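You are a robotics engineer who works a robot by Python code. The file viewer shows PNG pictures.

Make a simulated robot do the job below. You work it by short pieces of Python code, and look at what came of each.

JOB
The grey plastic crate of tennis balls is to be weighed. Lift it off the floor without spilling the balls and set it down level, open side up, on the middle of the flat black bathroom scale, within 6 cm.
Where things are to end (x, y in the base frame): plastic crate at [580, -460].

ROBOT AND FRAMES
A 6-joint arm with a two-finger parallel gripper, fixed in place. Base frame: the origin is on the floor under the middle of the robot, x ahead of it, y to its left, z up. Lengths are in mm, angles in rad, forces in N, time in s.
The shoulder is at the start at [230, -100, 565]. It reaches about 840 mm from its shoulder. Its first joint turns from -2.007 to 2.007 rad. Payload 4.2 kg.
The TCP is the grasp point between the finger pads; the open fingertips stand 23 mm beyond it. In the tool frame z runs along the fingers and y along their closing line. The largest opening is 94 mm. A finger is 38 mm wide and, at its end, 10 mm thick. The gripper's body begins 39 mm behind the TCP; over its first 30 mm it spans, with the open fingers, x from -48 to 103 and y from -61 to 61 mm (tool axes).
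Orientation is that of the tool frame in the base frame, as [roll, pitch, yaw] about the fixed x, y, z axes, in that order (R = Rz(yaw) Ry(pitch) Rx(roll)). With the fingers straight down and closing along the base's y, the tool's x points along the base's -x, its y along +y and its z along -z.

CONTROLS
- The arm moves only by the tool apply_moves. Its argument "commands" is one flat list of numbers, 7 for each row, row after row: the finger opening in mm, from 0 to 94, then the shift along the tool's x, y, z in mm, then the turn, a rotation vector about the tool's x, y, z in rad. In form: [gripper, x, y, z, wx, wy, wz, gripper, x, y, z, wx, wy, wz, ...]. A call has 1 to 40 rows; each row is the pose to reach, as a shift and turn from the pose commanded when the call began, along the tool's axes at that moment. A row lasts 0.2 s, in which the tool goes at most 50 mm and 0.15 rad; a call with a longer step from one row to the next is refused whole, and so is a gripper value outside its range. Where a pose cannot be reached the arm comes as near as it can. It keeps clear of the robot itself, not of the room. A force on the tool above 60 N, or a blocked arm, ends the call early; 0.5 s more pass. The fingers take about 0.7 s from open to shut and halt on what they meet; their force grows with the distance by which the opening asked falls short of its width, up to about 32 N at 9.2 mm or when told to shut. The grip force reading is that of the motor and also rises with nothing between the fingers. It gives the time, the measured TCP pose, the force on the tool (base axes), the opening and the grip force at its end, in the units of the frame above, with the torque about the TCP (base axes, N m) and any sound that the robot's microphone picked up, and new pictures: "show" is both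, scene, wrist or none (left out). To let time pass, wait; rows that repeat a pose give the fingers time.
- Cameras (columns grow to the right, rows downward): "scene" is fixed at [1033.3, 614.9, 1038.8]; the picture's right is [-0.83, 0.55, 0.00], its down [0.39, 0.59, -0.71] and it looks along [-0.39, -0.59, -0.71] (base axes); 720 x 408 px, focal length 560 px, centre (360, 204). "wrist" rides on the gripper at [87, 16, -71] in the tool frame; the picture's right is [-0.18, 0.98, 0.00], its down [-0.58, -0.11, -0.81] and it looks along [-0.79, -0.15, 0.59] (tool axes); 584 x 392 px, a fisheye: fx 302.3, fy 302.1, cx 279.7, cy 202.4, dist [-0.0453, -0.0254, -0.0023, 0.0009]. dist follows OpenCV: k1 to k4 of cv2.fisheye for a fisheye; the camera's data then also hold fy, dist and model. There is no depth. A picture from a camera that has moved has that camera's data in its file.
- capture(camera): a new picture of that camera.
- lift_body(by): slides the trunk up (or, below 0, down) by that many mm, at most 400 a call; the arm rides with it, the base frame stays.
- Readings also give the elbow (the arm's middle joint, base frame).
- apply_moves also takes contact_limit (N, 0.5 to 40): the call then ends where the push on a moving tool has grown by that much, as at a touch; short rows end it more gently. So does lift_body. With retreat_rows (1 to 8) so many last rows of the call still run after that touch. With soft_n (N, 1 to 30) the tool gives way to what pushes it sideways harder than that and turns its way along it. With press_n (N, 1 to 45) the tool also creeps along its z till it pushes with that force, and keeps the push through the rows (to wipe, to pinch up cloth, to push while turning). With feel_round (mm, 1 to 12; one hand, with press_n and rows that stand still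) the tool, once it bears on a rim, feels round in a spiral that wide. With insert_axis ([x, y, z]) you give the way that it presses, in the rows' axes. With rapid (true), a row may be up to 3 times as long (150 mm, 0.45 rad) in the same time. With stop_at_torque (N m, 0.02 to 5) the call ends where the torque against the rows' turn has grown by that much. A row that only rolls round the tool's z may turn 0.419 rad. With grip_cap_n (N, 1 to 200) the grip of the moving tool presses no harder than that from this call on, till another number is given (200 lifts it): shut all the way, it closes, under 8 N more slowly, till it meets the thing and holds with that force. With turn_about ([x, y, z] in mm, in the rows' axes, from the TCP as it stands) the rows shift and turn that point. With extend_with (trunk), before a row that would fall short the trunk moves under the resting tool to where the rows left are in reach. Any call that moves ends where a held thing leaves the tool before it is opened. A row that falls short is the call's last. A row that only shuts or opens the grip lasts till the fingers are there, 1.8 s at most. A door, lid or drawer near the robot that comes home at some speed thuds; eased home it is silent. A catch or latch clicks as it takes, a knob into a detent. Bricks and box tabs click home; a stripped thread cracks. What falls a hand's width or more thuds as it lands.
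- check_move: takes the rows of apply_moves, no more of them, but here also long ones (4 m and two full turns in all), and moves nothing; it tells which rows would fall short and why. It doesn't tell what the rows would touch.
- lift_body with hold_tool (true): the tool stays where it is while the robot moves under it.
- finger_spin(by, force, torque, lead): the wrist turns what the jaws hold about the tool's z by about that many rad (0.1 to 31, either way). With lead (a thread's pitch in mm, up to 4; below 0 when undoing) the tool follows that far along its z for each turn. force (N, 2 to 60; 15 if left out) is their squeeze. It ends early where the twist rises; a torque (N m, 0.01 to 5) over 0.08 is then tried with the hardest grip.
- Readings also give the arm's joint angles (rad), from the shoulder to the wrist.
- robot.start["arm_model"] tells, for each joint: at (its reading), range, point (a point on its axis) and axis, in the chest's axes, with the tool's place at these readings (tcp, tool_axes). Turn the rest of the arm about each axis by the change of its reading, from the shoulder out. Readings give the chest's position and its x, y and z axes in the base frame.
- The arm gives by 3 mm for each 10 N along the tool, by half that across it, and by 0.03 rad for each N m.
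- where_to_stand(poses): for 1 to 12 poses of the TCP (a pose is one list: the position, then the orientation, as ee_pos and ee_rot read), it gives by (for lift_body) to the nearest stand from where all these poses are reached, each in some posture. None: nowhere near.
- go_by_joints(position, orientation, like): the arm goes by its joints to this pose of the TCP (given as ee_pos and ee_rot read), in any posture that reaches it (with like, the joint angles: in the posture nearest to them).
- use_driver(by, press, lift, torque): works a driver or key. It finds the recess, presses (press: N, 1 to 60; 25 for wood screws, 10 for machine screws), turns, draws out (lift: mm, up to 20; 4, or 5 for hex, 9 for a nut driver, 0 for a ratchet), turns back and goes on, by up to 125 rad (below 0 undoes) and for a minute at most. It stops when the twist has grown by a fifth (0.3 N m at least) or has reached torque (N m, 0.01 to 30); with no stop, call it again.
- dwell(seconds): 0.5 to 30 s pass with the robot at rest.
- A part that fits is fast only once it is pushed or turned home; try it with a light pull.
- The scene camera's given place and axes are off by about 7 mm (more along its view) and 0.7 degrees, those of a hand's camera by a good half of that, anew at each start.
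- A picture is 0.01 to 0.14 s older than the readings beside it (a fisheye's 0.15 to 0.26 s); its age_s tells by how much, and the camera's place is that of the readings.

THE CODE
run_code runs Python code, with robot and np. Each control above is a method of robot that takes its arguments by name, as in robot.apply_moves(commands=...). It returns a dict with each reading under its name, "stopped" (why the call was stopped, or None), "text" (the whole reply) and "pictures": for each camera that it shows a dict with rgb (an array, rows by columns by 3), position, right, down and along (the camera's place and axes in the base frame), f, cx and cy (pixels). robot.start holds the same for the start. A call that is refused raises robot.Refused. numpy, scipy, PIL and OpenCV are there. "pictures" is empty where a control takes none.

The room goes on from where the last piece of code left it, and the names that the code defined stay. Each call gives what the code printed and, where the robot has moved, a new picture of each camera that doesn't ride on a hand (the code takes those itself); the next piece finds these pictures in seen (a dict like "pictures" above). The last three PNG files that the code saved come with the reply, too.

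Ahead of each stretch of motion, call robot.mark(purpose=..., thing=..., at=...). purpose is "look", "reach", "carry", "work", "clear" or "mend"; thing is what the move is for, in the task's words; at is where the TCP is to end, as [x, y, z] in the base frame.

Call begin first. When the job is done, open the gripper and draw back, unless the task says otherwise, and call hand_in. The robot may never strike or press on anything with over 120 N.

Request:
begin()

```text
The code runs in /workdir/runs/start0.
time: 0.0
ee_pos: [306.9, -384.4, 318.5]
ee_rot: [3.141, -0.001, 3.141]
ft_force: [-0.8, 0.9, 0.6]
moment: [-0.03, -0.02, 0.02]
grip_width: 93.9
gripper_force: 0.0
joint angles: [1.306, 0.716, 0.0, 2.423, 0.0, 0.003, -1.306]
elbow: [296.5, -346.2, 804.2]
trunk travel left (down, up): [-160.0, 830.0]
chest position: [231.9, -0.4, 565.7]
chest axes: [[1.0, 0.0, 0.0], [0.0, 1.0, 0.0001], [0.0, -0.0001, 1.0]]
at 0 s; pictures: scene
```

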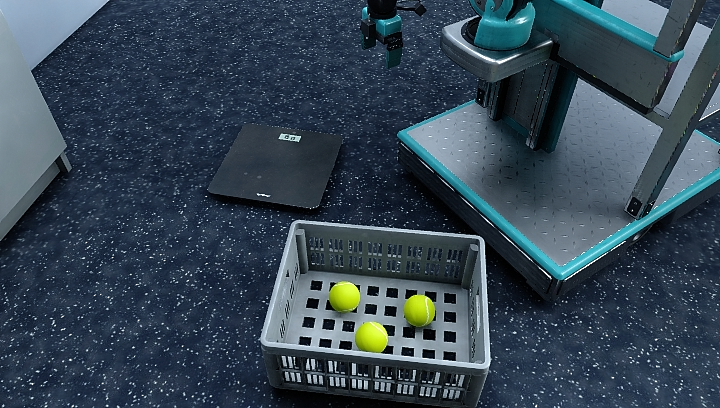

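```python
import numpy as np, cv2
from PIL import Image
s=robot.start
for k,v in s.items():
    if k!='pictures': print(k, v)
for c,p in s['pictures'].items():
    print(c,{k:v for k,v in p.items() if k!='rgb'})
p=robot.capture(camera='scene')['pictures']['scene']
P0=p
Image.fromarray(p['rgb']).resize((1440,816),Image.LANCZOS).save('scene.png')
Image.fromarray(p['rgb'][200:408,240:510]).resize((1350,1040),Image.LANCZOS).save('crate.png')
w=robot.capture(camera='wrist')['pictures']['wrist']
print({k:v for k,v in w.items() if k!='rgb'})
Image.fromarray(w['rgb']).resize((1168,784),Image.LANCZOS).save('wrist.png')
```

```text
stopped None
text time: 0.0
ee_pos: [306.9, -384.4, 318.5]
ee_rot: [3.141, -0.001, 3.141]
ft_force: [-0.8, 0.9, 0.6]
moment: [-0.03, -0.02, 0.02]
grip_width: 93.9
gripper_force: 0.0
joint angles: [1.306, 0.716, 0.0, 2.423, 0.0, 0.003, -1.306]
elbow: [296.5, -346.2, 804.2]
trunk travel left (down, up): [-160.0, 830.0]
chest position: [231.9, -0.4, 565.7]
chest axes: [[1.0, 0.0, 0.0], [0.0, 1.0, 0.0001], [0.0, -0.0001, 1.0]]
time 0.0
ee_pos [306.9, -384.4, 318.5]
ee_rot [3.141, -0.001, 3.141]
ft_force [-0.8, 0.9, 0.6]
moment [-0.03, -0.02, 0.02]
grip_width 93.9
gripper_force 0.0
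joint angles [1.306, 0.716, 0.0, 2.423, 0.0, 0.003, -1.306]
elbow [296.5, -346.2, 804.2]
trunk travel left (down, up) [-160.0, 830.0]
chest position [231.9, -0.4, 565.7]
chest axes [[1.0, 0.0, 0.0], [0.0, 1.0, 0.0001], [0.0, -0.0001, 1.0]]
arm_model {'at': [1.30638, 0.71593, 0.0, 2.42217, 0.0, 0.00349, -1.30638], 'range': [[-1.95477, 1.95477], [-0.31416, 2.70526], [0.0, 0.0], [0.03491, 2.56563], [-1.46608, 1.46608], [-2.00713, 2.00713], [-3.00197, 3.00197]], 'point': [[0.0, -99.9, -99.9], [0.0, -99.9, 0.1], [18.0, -166.4, 79.3], [67.2, -348.1, 240.1], [77.0, -384.2, 6.0], [77.0, -384.4, -70.0], [77.0, -384.4, -140.0]], 'axis': [[0.0, -0.0001, -1.0], [0.9652, 0.2614, 0.0], [0.0, 0.0, 0.0], [0.9652, 0.2614, 0.0], [-0.2614, 0.9652, -0.0036], [0.9652, 0.2614, 0.0001], [0.0001, -0.0001, -1.0]], 'slides': [False, False, False, False, False, False, False], 'tcp': [77.0, -384.4, -247.0], 'tool_axes': [[-1.0, 0.0, -0.0001], [0.0, 1.0, -0.0001], [0.0001, -0.0001, -1.0]]}
scene {'position': array([1033.3,  614.9, 1038.8]), 'right': array([-0.8349,  0.5503,  0.    ]), 'down': array([ 0.389 ,  0.5902, -0.7073]), 'along': array([-0.3892, -0.5906, -0.7069]), 'f': 560.5, 'cx': 360.0, 'cy': 204.0, 'age_s': 0.074}
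wrist {'position': array([ 220.4, -368.6,  388.9]), 'right': array([ 1.845e-01,  9.828e-01, -7.000e-04]), 'down': array([ 0.5824, -0.1088,  0.8056]), 'along': array([ 0.7916, -0.149 , -0.5925]), 'f': 302.3, 'cx': 279.7, 'cy': 202.4, 'fy': 302.1, 'dist': array([-0.0453, -0.0254, -0.0023,  0.0009]), 'model': 'fisheye', 'age_s': 0.18}
{'position': array([ 220.4, -368.6,  388.9]), 'right': array([ 1.845e-01,  9.828e-01, -7.000e-04]), 'down': array([ 0.5824, -0.1088,  0.8056]), 'along': array([ 0.7916, -0.149 , -0.5925]), 'f': 302.3, 'cx': 279.7, 'cy': 202.4, 'fy': 302.1, 'dist': array([-0.0453, -0.0254, -0.0023,  0.0009]), 'model': 'fisheye', 'age_s': 0.18}
at 0 s; pictures: scene.png, crate.png, wrist.png
```

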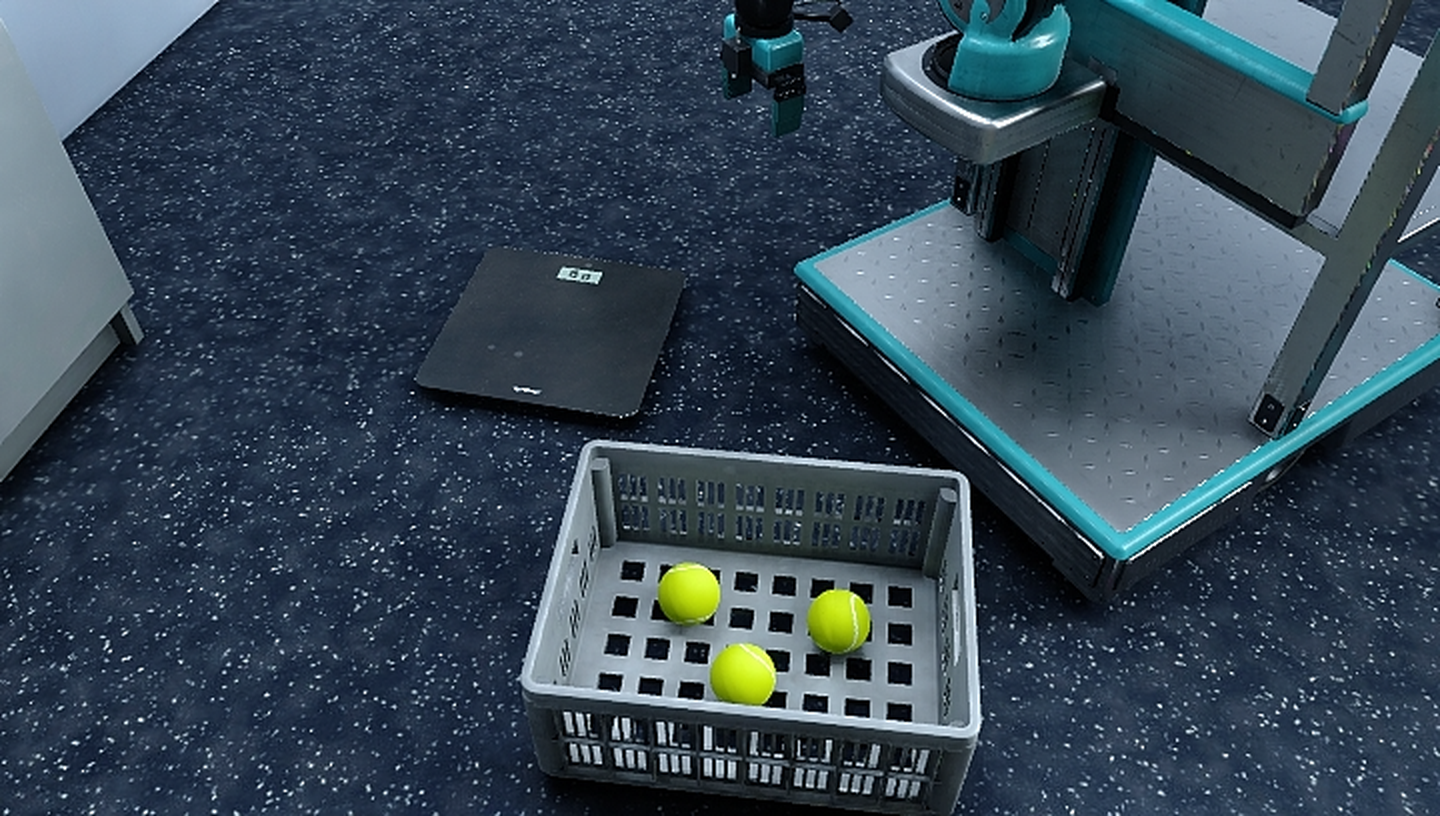

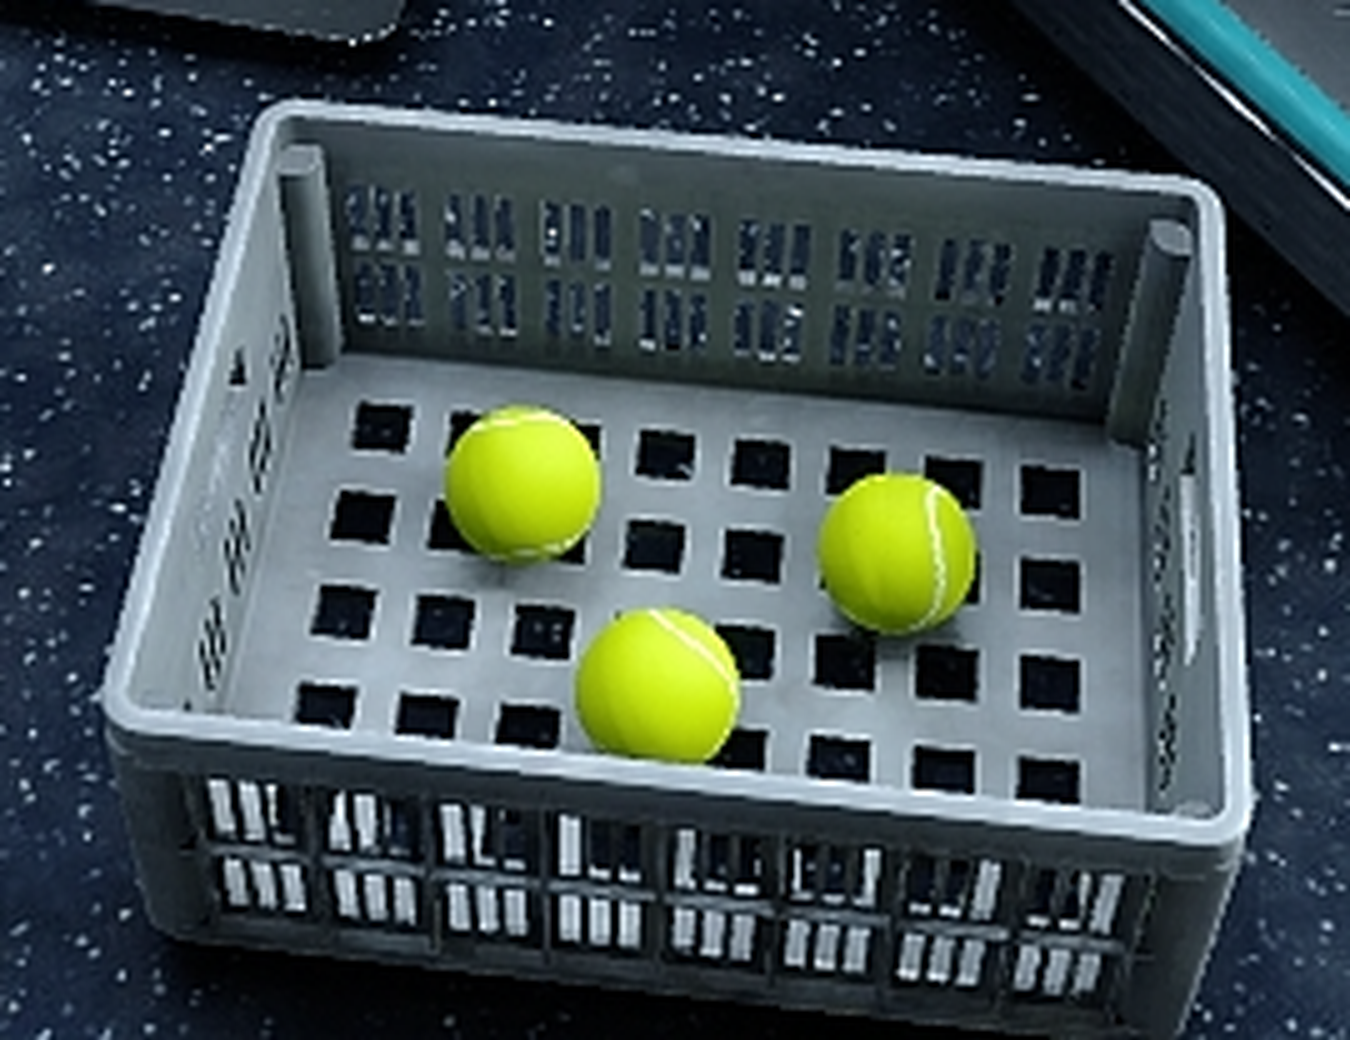

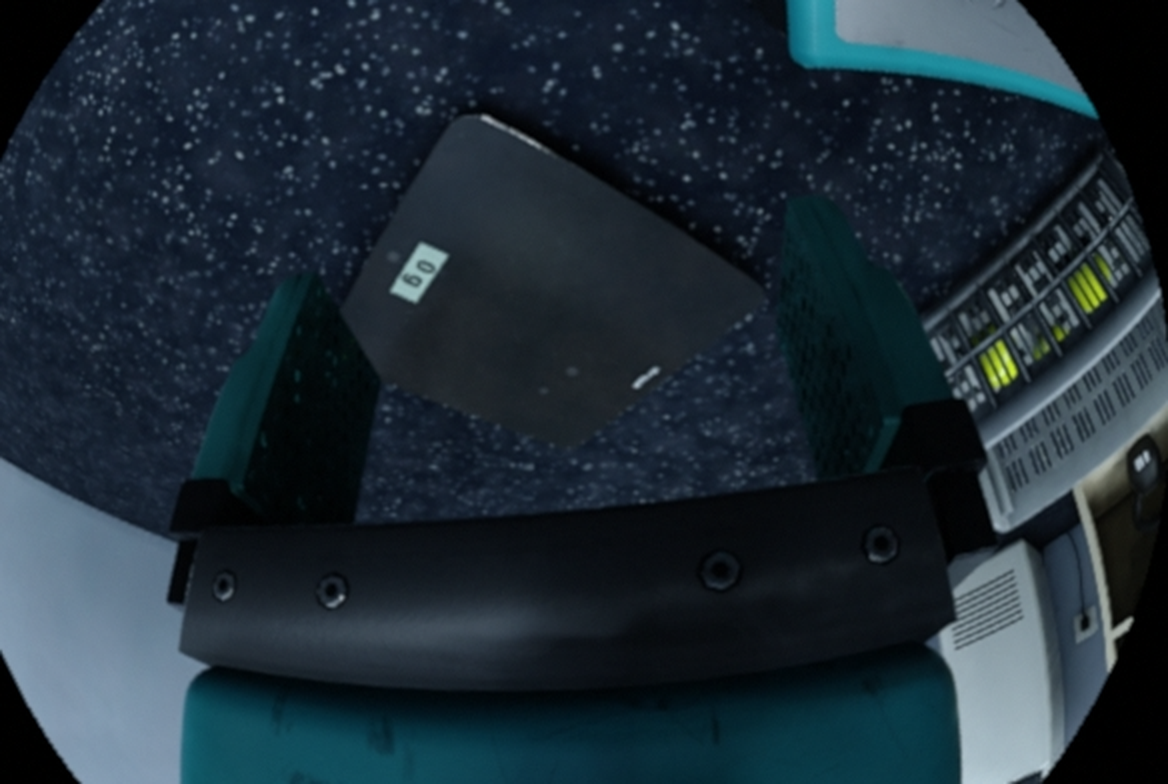

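```python
def ray(p,u,v):
    if p.get('model')=='fisheye':
        K=np.array([[p['f'],0,p['cx']],[0,p['fy'],p['cy']],[0,0,1.]])
        xd=(u-p['cx'])/p['f']; yd=(v-p['cy'])/p['fy']
        td=np.hypot(xd,yd); k=p['dist']; t=td
        for _ in range(30):
            f=t*(1+k[0]*t**2+k[1]*t**4+k[2]*t**6+k[3]*t**8)-td
            df=1+3*k[0]*t**2+5*k[1]*t**4+7*k[2]*t**6+9*k[3]*t**8
            t-=f/df
        d=np.array([np.sin(t)*xd/td,np.sin(t)*yd/td,np.cos(t)])
    else:
        d=np.array([(u-p['cx'])/p['f'],(v-p['cy'])/p['f'],1.])
    d=d[0]*p['right']+d[1]*p['down']+d[2]*p['along']
    return d/np.linalg.norm(d)
def hit(p,u,v,z):
    d=ray(p,u,v); return p['position']+d*(z-p['position'][2])/d[2]
def proj(p,X):
    X=np.atleast_2d(X)-p['position']
    x=X@p['right'];y=X@p['down'];z=X@p['along']
    if p.get('model')=='fisheye':
        r=np.hypot(x,y);t=np.arctan2(r,z);k=p['dist']
        td=t*(1+k[0]*t**2+k[1]*t**4+k[2]*t**6+k[3]*t**8)
        return np.c_[p['cx']+p['f']*td*x/r,p['cy']+p['fy']*td*y/r]
    return np.c_[p['cx']+p['f']*x/z,p['cy']+p['f']*y/z]
np.set_printoptions(precision=1,suppress=True)
C=np.array([(262,95),(1220,180),(1255,848),(95,722)])/5+[240,200]
for z in (130,150,160,170,180,200):
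    Q=np.array([hit(P0,*c,z) for c in C])
    print(z,Q[:,:2].tolist().__repr__()[:0],Q[:,:2].ravel(),[round(np.linalg.norm(Q[i]-Q[(i+1)%4])) for i in range(4)])
# bottom corners
for c in [(150,935),(1170,1060),(342,352),(1110,425)]:
    c=np.array(c)/5+[240,200]; print(hit(P0,*c,0),hit(P0,*c,5))
# scale
S=np.array([(488,246),(689,270),(636,419),(412,382)])/2
for z in (20,25,30):
    Q=np.array([hit(P0,*c,z) for c in S]);print(Q.ravel(),Q.mean(0),[round(np.linalg.norm(Q[i]-Q[(i+1)%4])) for i in range(4)])
W0=w
for z in (20,25,30):
  print([hit(W0,u/2,v/2,z) for u,v in [(467,105),(775,297),(568,452)]])
for u,v,r in [(523,485,78),(897,553,79),(657,688,82)]:
    print(hit(P0,u/5+240,v/5+200,38), r/5/560.5*((hit(P0,u/5+240,v/5+200,38)-P0['position'])@P0['along']))
```

```text
130  [ 685.1 -187.9  362.4   85.7  567.5  329.5  888.    57.8] [423, 319, 420, 319]
150  [ 692.8 -170.2  377.1   97.3  577.8  335.8  891.2   70.1] [414, 312, 411, 312]
160  [ 696.6 -161.4  384.5  103.2  582.9  338.9  892.8   76.2] [409, 308, 406, 308]
170  [ 700.4 -152.6  391.9  109.   588.   342.1  894.4   82.3] [404, 305, 402, 305]
180  [ 704.3 -143.7  399.3  114.8  593.1  345.2  896.    88.5] [400, 301, 397, 301]
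200  [ 711.9 -126.1  414.   126.4  603.4  351.5  899.2  100.7] [391, 294, 388, 294]
[891.4  76.3   0. ] [892.1  78.9   5. ]
[589.  336.7   0. ] [591.1 338.    5. ]
[ 683.5 -135.7    0. ] [ 685.2 -132.1    5. ]
[410.7  94.7   0. ] [413.7  97.2   5. ]
[ 574.  -715.8   20.   352.8 -500.3   20.   572.6 -278.6   20.   784.2
 -499.8   20. ] [ 570.9 -498.6   20. ] [309, 312, 306, 301]
[ 576.2 -709.2   25.   356.2 -494.8   25.   574.8 -274.2   25.   785.4
 -494.3   25. ] [ 573.2 -493.1   25. ] [307, 311, 305, 300]
[ 578.5 -702.7   30.   359.5 -489.3   30.   577.1 -269.8   30.   786.6
 -488.9   30. ] [ 575.4 -487.7   30. ] [306, 309, 303, 298]
[array([ 375.1, -459.7,   20. ]), array([ 591.8, -247.3,   20. ]), array([ 805.6, -468.6,   20. ])]
[array([ 373. , -458.4,   25. ]), array([ 586.7, -248.9,   25. ]), array([ 797.7, -467.2,   25. ])]
[array([ 370.9, -457.2,   30. ]), array([ 581.7, -250.6,   30. ]), array([ 789.7, -465.9,   30. ])]
[667.   -1.7  38. ] 33.79343257763751
[553.1 115.3  38. ] 33.52830825552122
[675.  113.4  38. ] 33.44737643394729
at 0 s; pictures: none, as the robot has not moved
```

```python
from scipy.spatial.transform import Rotation as Rot, Slerp
def avg(cam,n=6):
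    ps=[robot.capture(camera=cam)['pictures'][cam] for _ in range(n)]
    p=dict(ps[-1]); p['rgb']=np.mean([q['rgb'].astype(float) for q in ps],0).round().astype(np.uint8); return p
def crop(p,x0,y0,x1,y1,s,name,pts=None,lines=None,g=1.0):
    im=(255*(p['rgb'][y0:y1,x0:x1]/255.)**g).astype(np.uint8)
    im=cv2.resize(im,None,fx=s,fy=s,interpolation=cv2.INTER_CUBIC)
    if pts is not None:
        for u,v in proj(p,pts): cv2.circle(im,(int((u-x0)*s),int((v-y0)*s)),3,(255,0,0),-1)
    if lines is not None:
        for a,b in lines:
            q=(proj(p,np.linspace(a,b,30))-[x0,y0])*s
            cv2.polylines(im,[q.astype(np.int32)],False,(255,60,0),1)
    Image.fromarray(im).save(name)
P0=avg('scene',3); W0=avg('wrist',3)
t=np.array(s['ee_pos'])
tips=[t+[a,b,-23] for a in(-19,19) for b in(-57,-47,47,57)]
crop(P0,340,0,440,80,10,'a.png',pts=tips,g=0.7)
crop(P0,250,320,400,408,9,'b.png',g=0.6)
crop(W0,440,60,584,280,5,'c.png',g=0.7)
for u,v in [(795,268),(1118,562)]:
    print([hit(P0,u/2,v/2,z) for z in (100,120,140)])
print(hit(P0,1100/2,605/2,10),[hit(W0,792/2,66/2,z) for z in (100,120,140)])
yaw=np.pi-np.radians(40.3)
print(robot.where_to_stand(poses=[[550,-15,140,np.pi,0,yaw],[550,-15,260,np.pi,0,yaw],[483,-576,160,np.pi,0,yaw],[483,-576,260,np.pi,0,yaw]])['text'])
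```

```text
[array([ 284.1, -337.4,  100. ]), array([ 300.1, -317.2,  120. ]), array([ 316. , -296.9,  140. ])]
[array([295.2, 248.1, 100. ]), array([310.9, 255.9, 120. ]), array([326.6, 263.7, 140. ])]
[285.9 243.2  10. ] [array([ 339.5, -269.6,  100. ]), array([ 331.2, -276.5,  120. ]), array([ 323. , -283.3,  140. ])]
by: -100.0
at 0 s; pictures: scene, a.png, b.png, c.png
```

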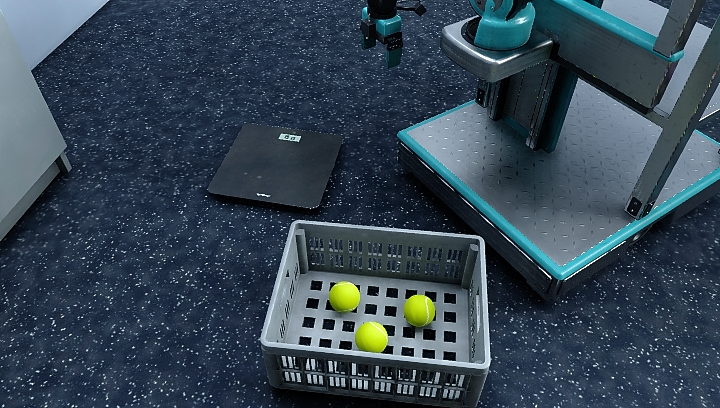

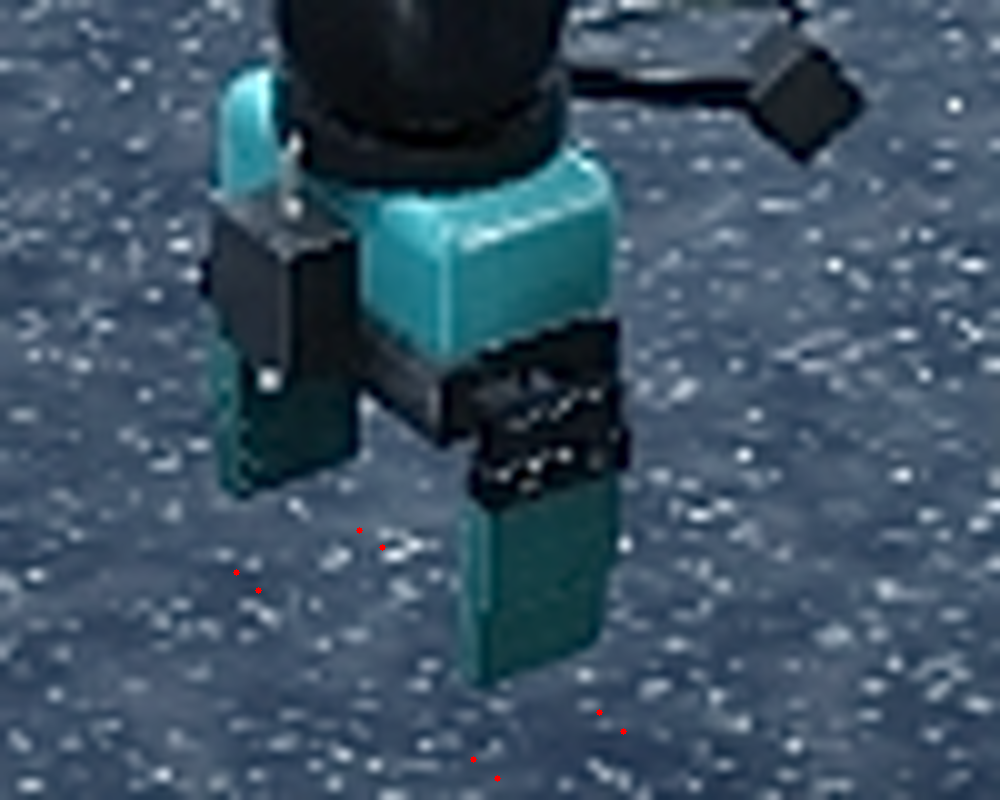

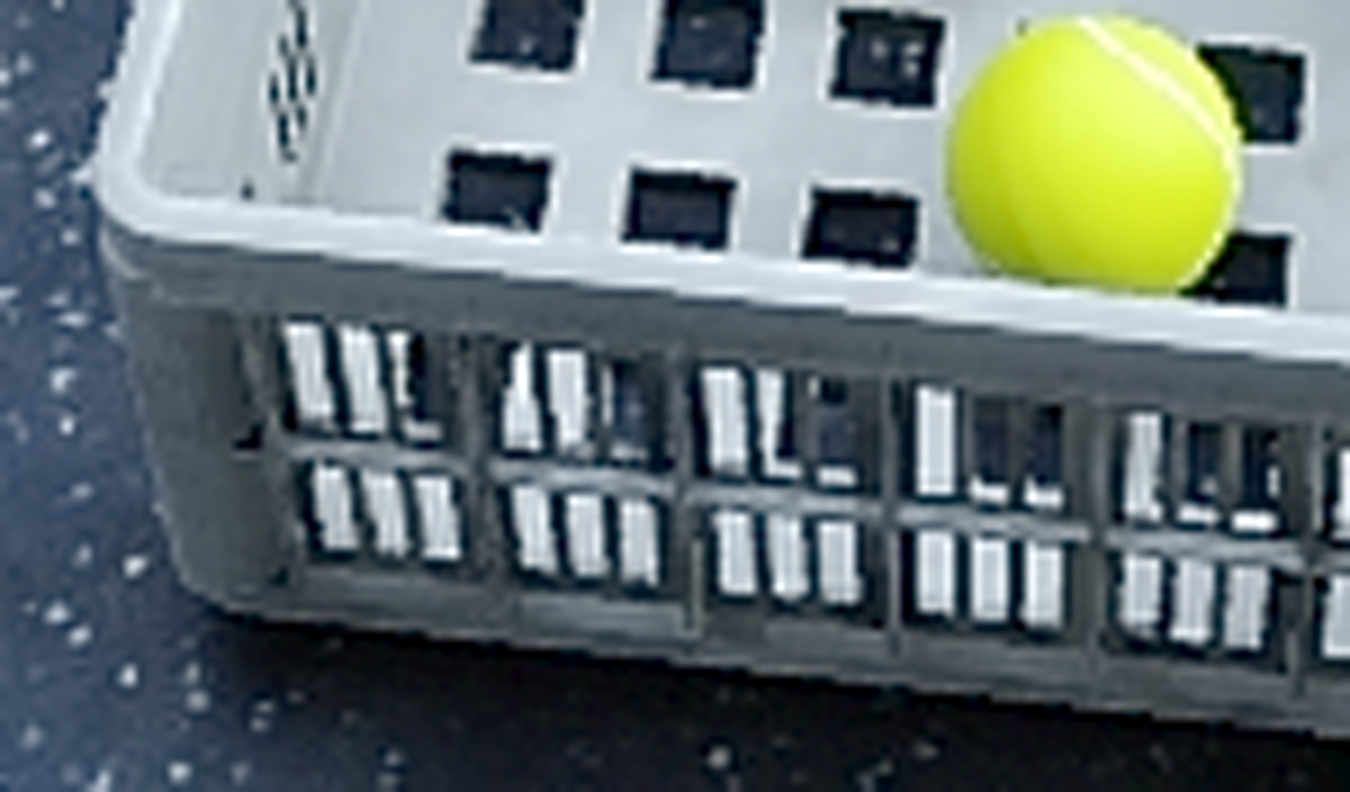

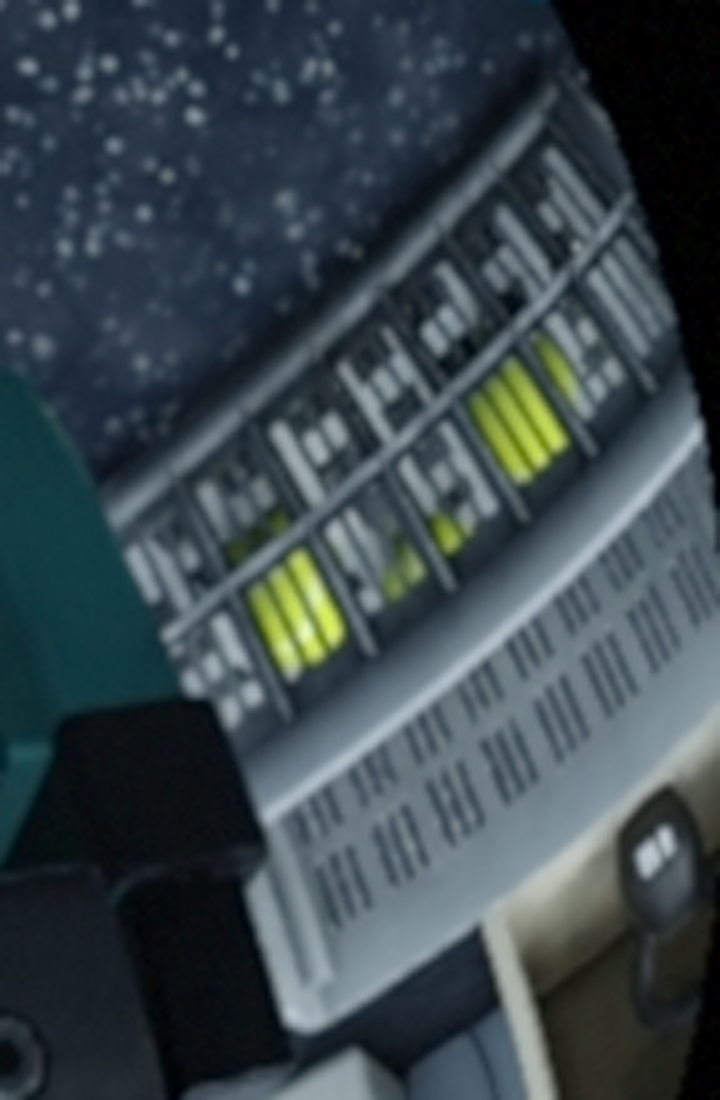

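```python
from scipy.optimize import least_squares
def corr(p,x):
    q=dict(p);R=Rot.from_rotvec(x[:3]).as_matrix()
    for k in('right','down','along'): q[k]=R@p[k]
    q['position']=p['position']+x[3:6]; return q
def rect(c,a,L,Wd,z):
    u=np.array([np.cos(a),np.sin(a),0]);n=np.array([np.sin(a),-np.cos(a),0]);c=np.array([c[0],c[1],z])
    return np.array([c-u*L/2-n*Wd/2,c+u*L/2-n*Wd/2,c+u*L/2+n*Wd/2,c-u*L/2+n*Wd/2])
def linedist(p,a,b,uv):
    n=np.cross(a-p['position'],b-p['position']);n/=np.linalg.norm(n);return 302*ray(p,*uv)@n
def res(x):
    p=corr(P0,x[:6]);w=corr(W0,x[6:12]);r=[]
    r+=list(x[:3]/0.008)+list(x[3:6]/5)+list(x[6:9]/0.005)+list(x[9:12]/3)
    r+=list(((proj(p,[t+[19,-47,-23],t+[-19,-47,-23],t+[19,57,-23],t+[-19,57,-23]])-(np.array([(238,500),(360,457),(482,692),(604,642)])/10+[340,0]))/0.7).ravel())
    Sq=rect(x[12:14],x[14],x[15],x[16],x[17])
    r+=list((proj(p,Sq)-S).ravel()/1.5)
    r+=list((proj(w,Sq[1:])-np.array([(467,105),(775,297),(568,452)])/2).ravel()/2)
    r+=[(x[12]-580)/4,(x[13]+460)/4,(x[17]-26)/4]
    Q=rect(x[18:20],x[20],x[21],x[22],x[23])
    r+=list((proj(p,Q)-C).ravel()/0.8)
    Qb=Q.copy();Qb[:,2]=0
    for uv in [(300,625),(1300,735)]: r.append(linedist(p,Qb[2],Qb[3],np.array(uv)/9+[250,320])/1.5)
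    for uv in [(290,835),(490,660),(700,445)]: r.append(linedist(w,Q[0]+[7,8,0],Q[1]+[7,8,0],np.array(uv)/5+[440,60])/1.5)
    for uv in [(330,1025),(490,905),(700,720)]: r.append(linedist(w,Q[2],Q[3],np.array(uv)/5+[440,60])/1.5)
    return np.array(r)
x0=np.r_[np.zeros(12),580,-460,2.36,300,300,25,655,110,2.438,400,300,175]
o=least_squares(res,x0,x_scale=np.r_[[.01]*3,[5]*3,[.01]*3,[5]*3,5,5,.01,5,5,5,5,5,.01,5,5,5]);X=o.x
np.set_printoptions(precision=3,suppress=True)
print(X[:12],X[12:18],X[18:],o.fun,sep='\n')
Q=rect(X[18:20],*X[20:24]);print(Q,(Q[0]+Q[1])/2)
```

```text
[ 0.012 -0.005 -0.003  0.434  0.473 -2.624  0.004  0.002  0.    -0.514
 -0.079 -0.866]
[ 582.826 -459.913    2.349  300.768  296.155   24.758]
[652.585 115.345   2.441 397.173 296.565 171.704]
[ 1.544 -0.622 -0.336  0.087  0.095 -0.525  0.807  0.369  0.024 -0.171
 -0.026 -0.289  0.005  0.182  0.29   0.189 -0.578 -0.245  0.121  0.201
  0.651 -0.64   0.213  0.352  0.183 -0.583 -0.524  0.059  0.027  0.152
 -0.253 -0.409  0.506  0.016  0.707  0.022 -0.311  0.358  0.407  0.124
  0.116 -0.038 -0.679 -0.335  0.087  0.701  0.778  2.176 -0.212 -0.571
 -0.383  1.028  1.183]
[[ 708.832 -126.028  171.704]
 [ 405.178  129.982  171.704]
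 [ 596.338  356.717  171.704]
 [ 899.991  100.708  171.704]] [557.005   1.977 171.704]
at 0 s; pictures: none, as the robot has not moved
```

```python
np.set_printoptions(precision=2,suppress=True)
cur_p=np.array(s['ee_pos'],float);cur_R=Rot.from_euler('xyz',s['ee_rot'])
def Rdown(yaw): return Rot.from_euler('xyz',[np.pi,0,yaw])
def rows(ps,Rs,gs,p0=None,R0=None):
    p0=cur_p if p0 is None else p0; R0=cur_R if R0 is None else R0
    out=[]
    for p,R,g in zip(ps,Rs,gs):
        out+=[float(g)]+[float(v) for v in R0.inv().apply(p-p0)]+[float(v) for v in (R0.inv()*R).as_rotvec()]
    return out
def go(ps,Rs,gs,**kw):
    global cur_p,cur_R
    r=robot.apply_moves(commands=rows(ps,Rs,gs),**kw)
    if r['stopped']: cur_p=np.array(r['ee_pos']);cur_R=Rot.from_euler('xyz',r['ee_rot'])
    else: cur_p=np.array(ps[-1],float);cur_R=Rs[-1]
    print(r['text']);return r
def bez(pts,t):
    pts=[np.array(p,float) for p in pts]
    while len(pts)>1: pts=[a*(1-t)+b*t for a,b in zip(pts[:-1],pts[1:])]
    return pts[0]
def ease(n):
    t=np.arange(1,n+1)/n; return t*t*(3-2*t)
Rg=Rdown(2.441)
G=np.array([561,6.5,139.])
def tilt(R,a): return R*Rot.from_rotvec([a,0,0])
print(Rg.as_matrix(), tilt(Rg,-0.2).as_matrix())
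for a in (0,-0.15,-0.3):
    ps=[np.array(p,float) for p in [(480,-230,310),(561,6,240),G,G+[0,0,90],(600,-250,230),(487,-570,230),(487,-570,164)]]
    Rs=[Rdown(2.8),Rg,Rg]+[tilt(Rg,a)]*4
    print(a,robot.check_move(commands=rows(ps,Rs,[60]*7))['text'])
```

```text
[[-0.76  0.64  0.  ]
 [ 0.64  0.76  0.  ]
 [ 0.    0.   -1.  ]] [[-0.76  0.63  0.13]
 [ 0.64  0.75  0.15]
 [ 0.    0.2  -0.98]]
0 every row is in reach
-0.15 every row is in reach
-0.3 every row is in reach
at 0 s; pictures: scene
```

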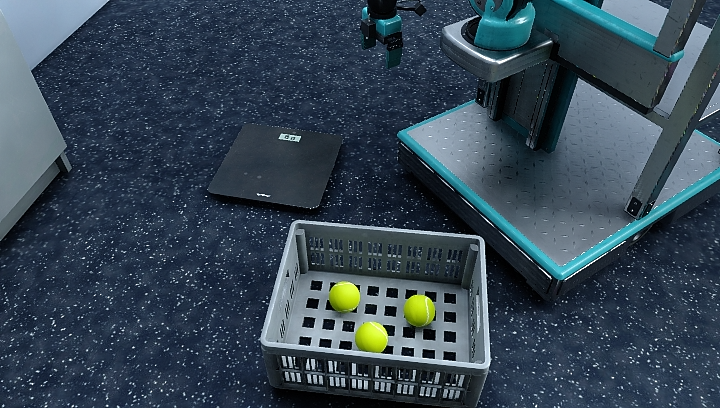

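```python
pre=np.array([561,6.5,222.])
n=18;e=ease(n)
ps=[bez([cur_p,(470,-335,318),(561,-70,310),pre],k) for k in e]
sl=Slerp([0,1],Rot.concatenate([cur_R,Rg]));Rs=[sl(k) for k in e]
gs=[94]*5+[60]*(n-5)
print(np.linalg.norm(np.diff([cur_p]+ps,axis=0),axis=1))
c=robot.check_move(commands=rows(ps,Rs,gs))['text'];print(c)
if 'every row' in c:
    robot.mark(purpose='reach',thing='plastic crate',at=G.tolist())
    r=go(ps,Rs,gs)
    W1=avg('wrist',3);P1=avg('scene',2)
    L=[(Q[i],Q[(i+1)%4]) for i in range(4)]
    crop(corr(W1,X[6:12]*0),0,0,584,392,2,'w.png',pts=[[561,6.5,172]],lines=L,g=0.8)
    crop(corr(P1,X[:6]),240,100,510,408,4,'s.png',pts=[[561,6.5,172]],lines=L)
```

```text
[ 4.56 12.97 20.4  27.03 33.01 38.31 42.66 45.63 46.83 46.02 43.22 38.75
 33.13 26.99 20.83 14.9   9.1   3.13]
every row is in reach
time: 4.0
ee_pos: [559.5, 7.5, 219.4]
ee_rot: [-3.141, 0.001, 2.446]
ft_force: [0.8, 0.6, -0.5]
moment: [0.02, -0.01, 0.0]
grip_width: 60.2
gripper_force: 0.0
joint angles: [-0.314, 1.047, 0.0, 2.129, 0.002, -0.035, 1.012]
elbow: [533.2, -1.4, 708.0]
joints allow a turn about the tool's z of: [1.92, -4.014]
trunk travel left (down, up): [-160.0, 830.0]
chest position: [231.9, -0.3, 565.7]
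chest axes: [[1.0, 0.0, -0.0001], [0.0, 1.0, 0.0], [0.0001, 0.0, 1.0]]
at 4 s; pictures: scene, w.png, s.png
```

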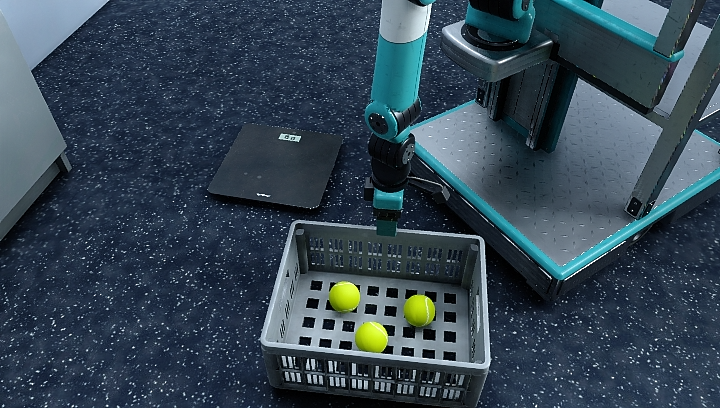

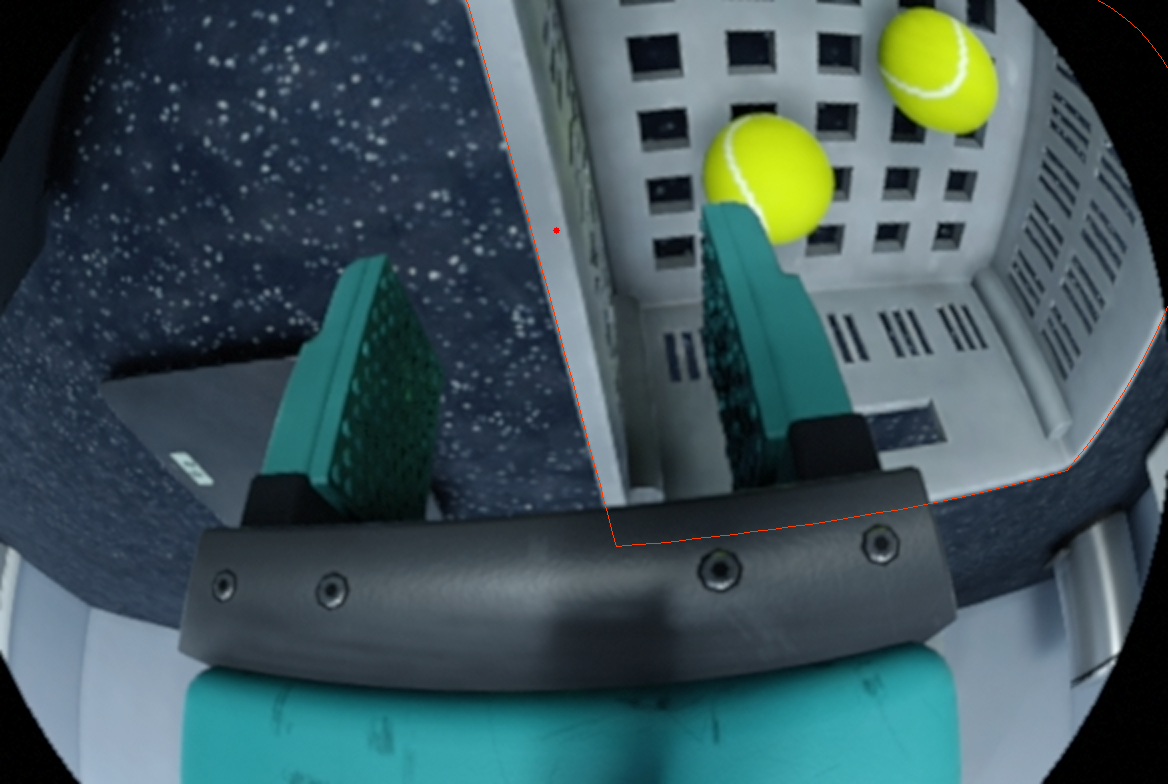

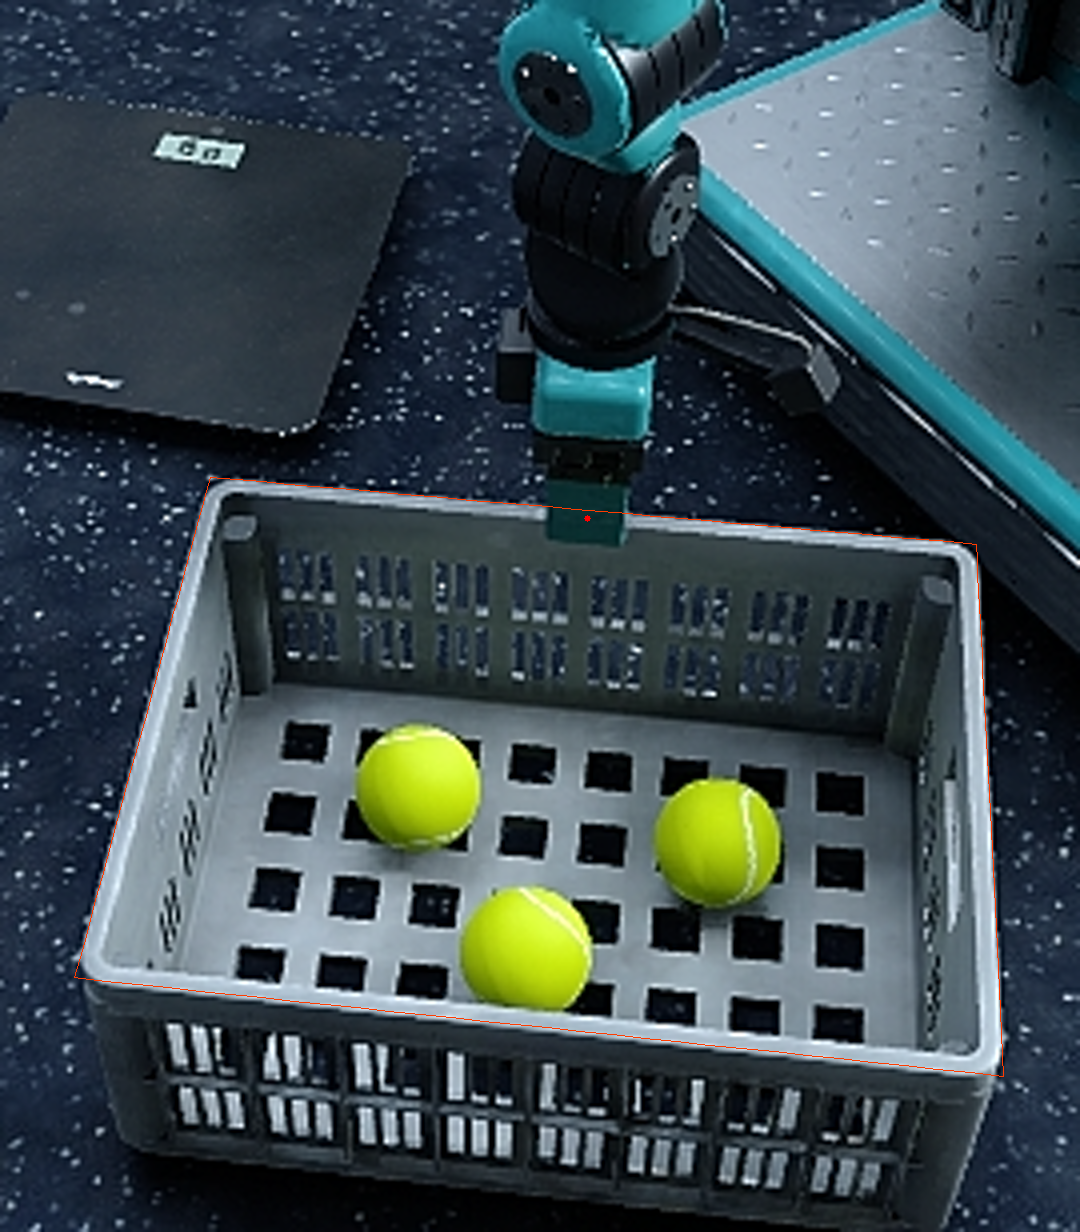

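```python
G=np.array([561,5.0,140.])
robot.mark(purpose='reach',thing='plastic crate',at=G.tolist())
n=7;e=ease(n)
ps=[cur_p+(G-cur_p)*k for k in e]+[G]
r=go(ps,[Rg]*(n+1),[60]*n+[0])
W2=avg('wrist',2);P2=avg('scene',2)
crop(W2,0,0,584,392,2,'w.png',lines=L,g=0.8)
crop(corr(P2,X[:6]),240,100,510,408,4,'s.png',lines=L)
```

```text
time: 6.4
ee_pos: [562.4, 7.0, 139.0]
ee_rot: [3.109, 0.001, 2.445]
ft_force: [0.7, 1.7, -0.2]
moment: [1.0, -0.8, -0.02]
grip_width: 10.4
gripper_force: 32.0
joint angles: [-0.298, 1.286, 0.0, 1.981, -0.017, -0.154, 0.991]
elbow: [560.5, 1.6, 627.8]
joints allow a turn about the tool's z of: [1.92, -4.014]
trunk travel left (down, up): [-160.0, 830.0]
chest position: [231.9, -0.4, 565.7]
chest axes: [[1.0, 0.0, 0.0], [0.0, 1.0, 0.0001], [0.0, -0.0001, 1.0]]
at 6 s; pictures: scene, w.png, s.png
```

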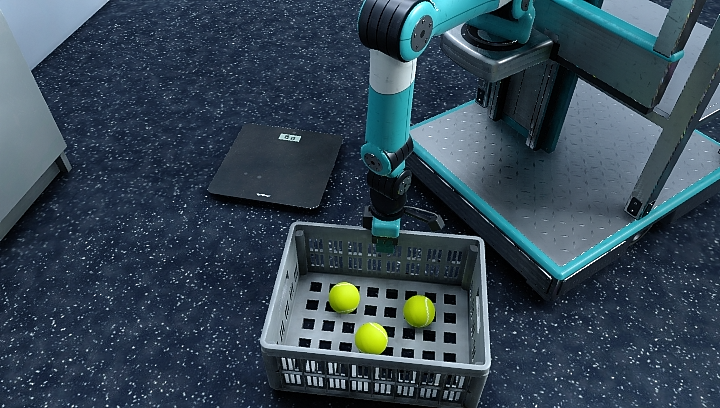

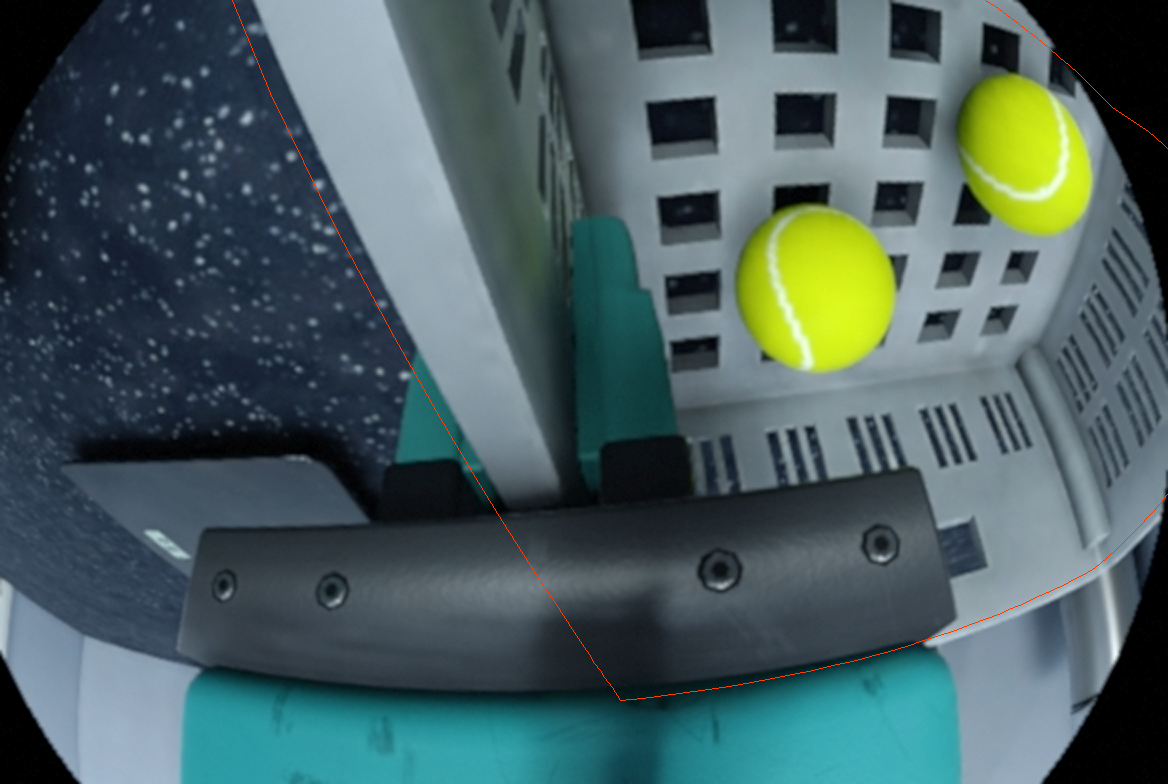

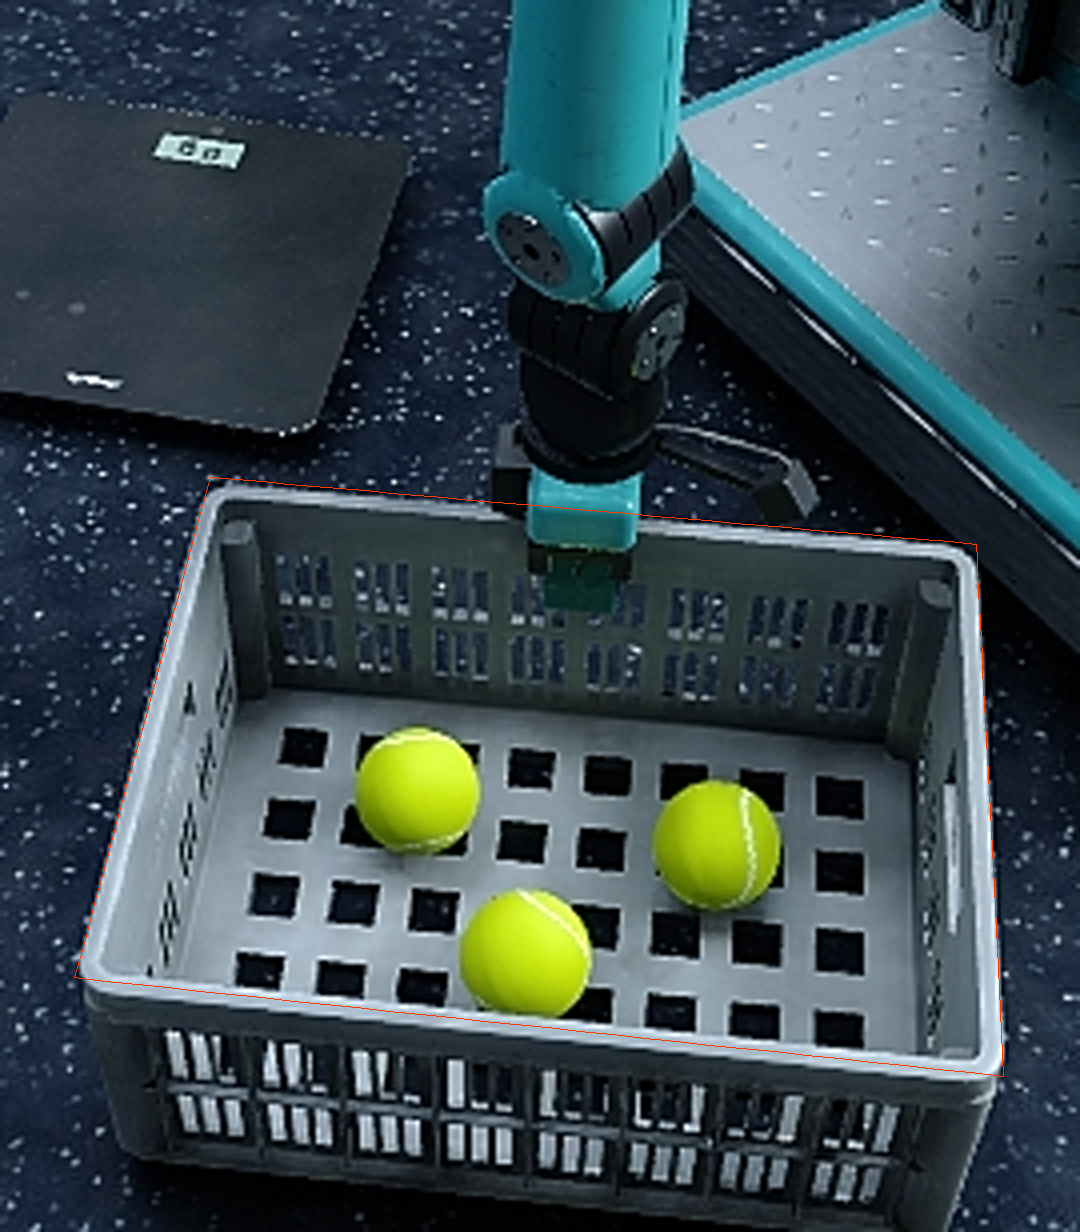

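```python
robot.mark(purpose='carry',thing='plastic crate',at=[488,-569,165])
n=6;e=ease(n)
ps=[G+np.array([0,0,32])*k for k in e]
r=go(ps,[tilt(Rg,-0.16*k) for k in e],[0]*n)
W3=avg('wrist',2);P3=avg('scene',2)
crop(W3,0,0,584,392,2,'w.png',g=0.8)
crop(corr(P3,X[:6]),240,170,510,408,5,'s.png')
```

```text
time: 8.7
ee_pos: [559.7, 3.9, 172.9]
ee_rot: [2.991, 0.0, 2.438]
ft_force: [0.4, -0.3, -12.4]
moment: [-1.36, 1.17, 0.0]
grip_width: 10.7
gripper_force: 32.3
joint angles: [-0.241, 1.197, 0.0, 2.11, -0.091, -0.286, 0.923]
elbow: [559.8, -19.7, 659.1]
joints allow a turn about the tool's z of: [2.094, -3.84]
trunk travel left (down, up): [-160.0, 830.0]
chest position: [232.1, -0.3, 565.6]
chest axes: [[1.0, 0.0, -0.0004], [0.0, 1.0, 0.0], [0.0004, 0.0, 1.0]]
at 9 s; pictures: scene, w.png, s.png
```

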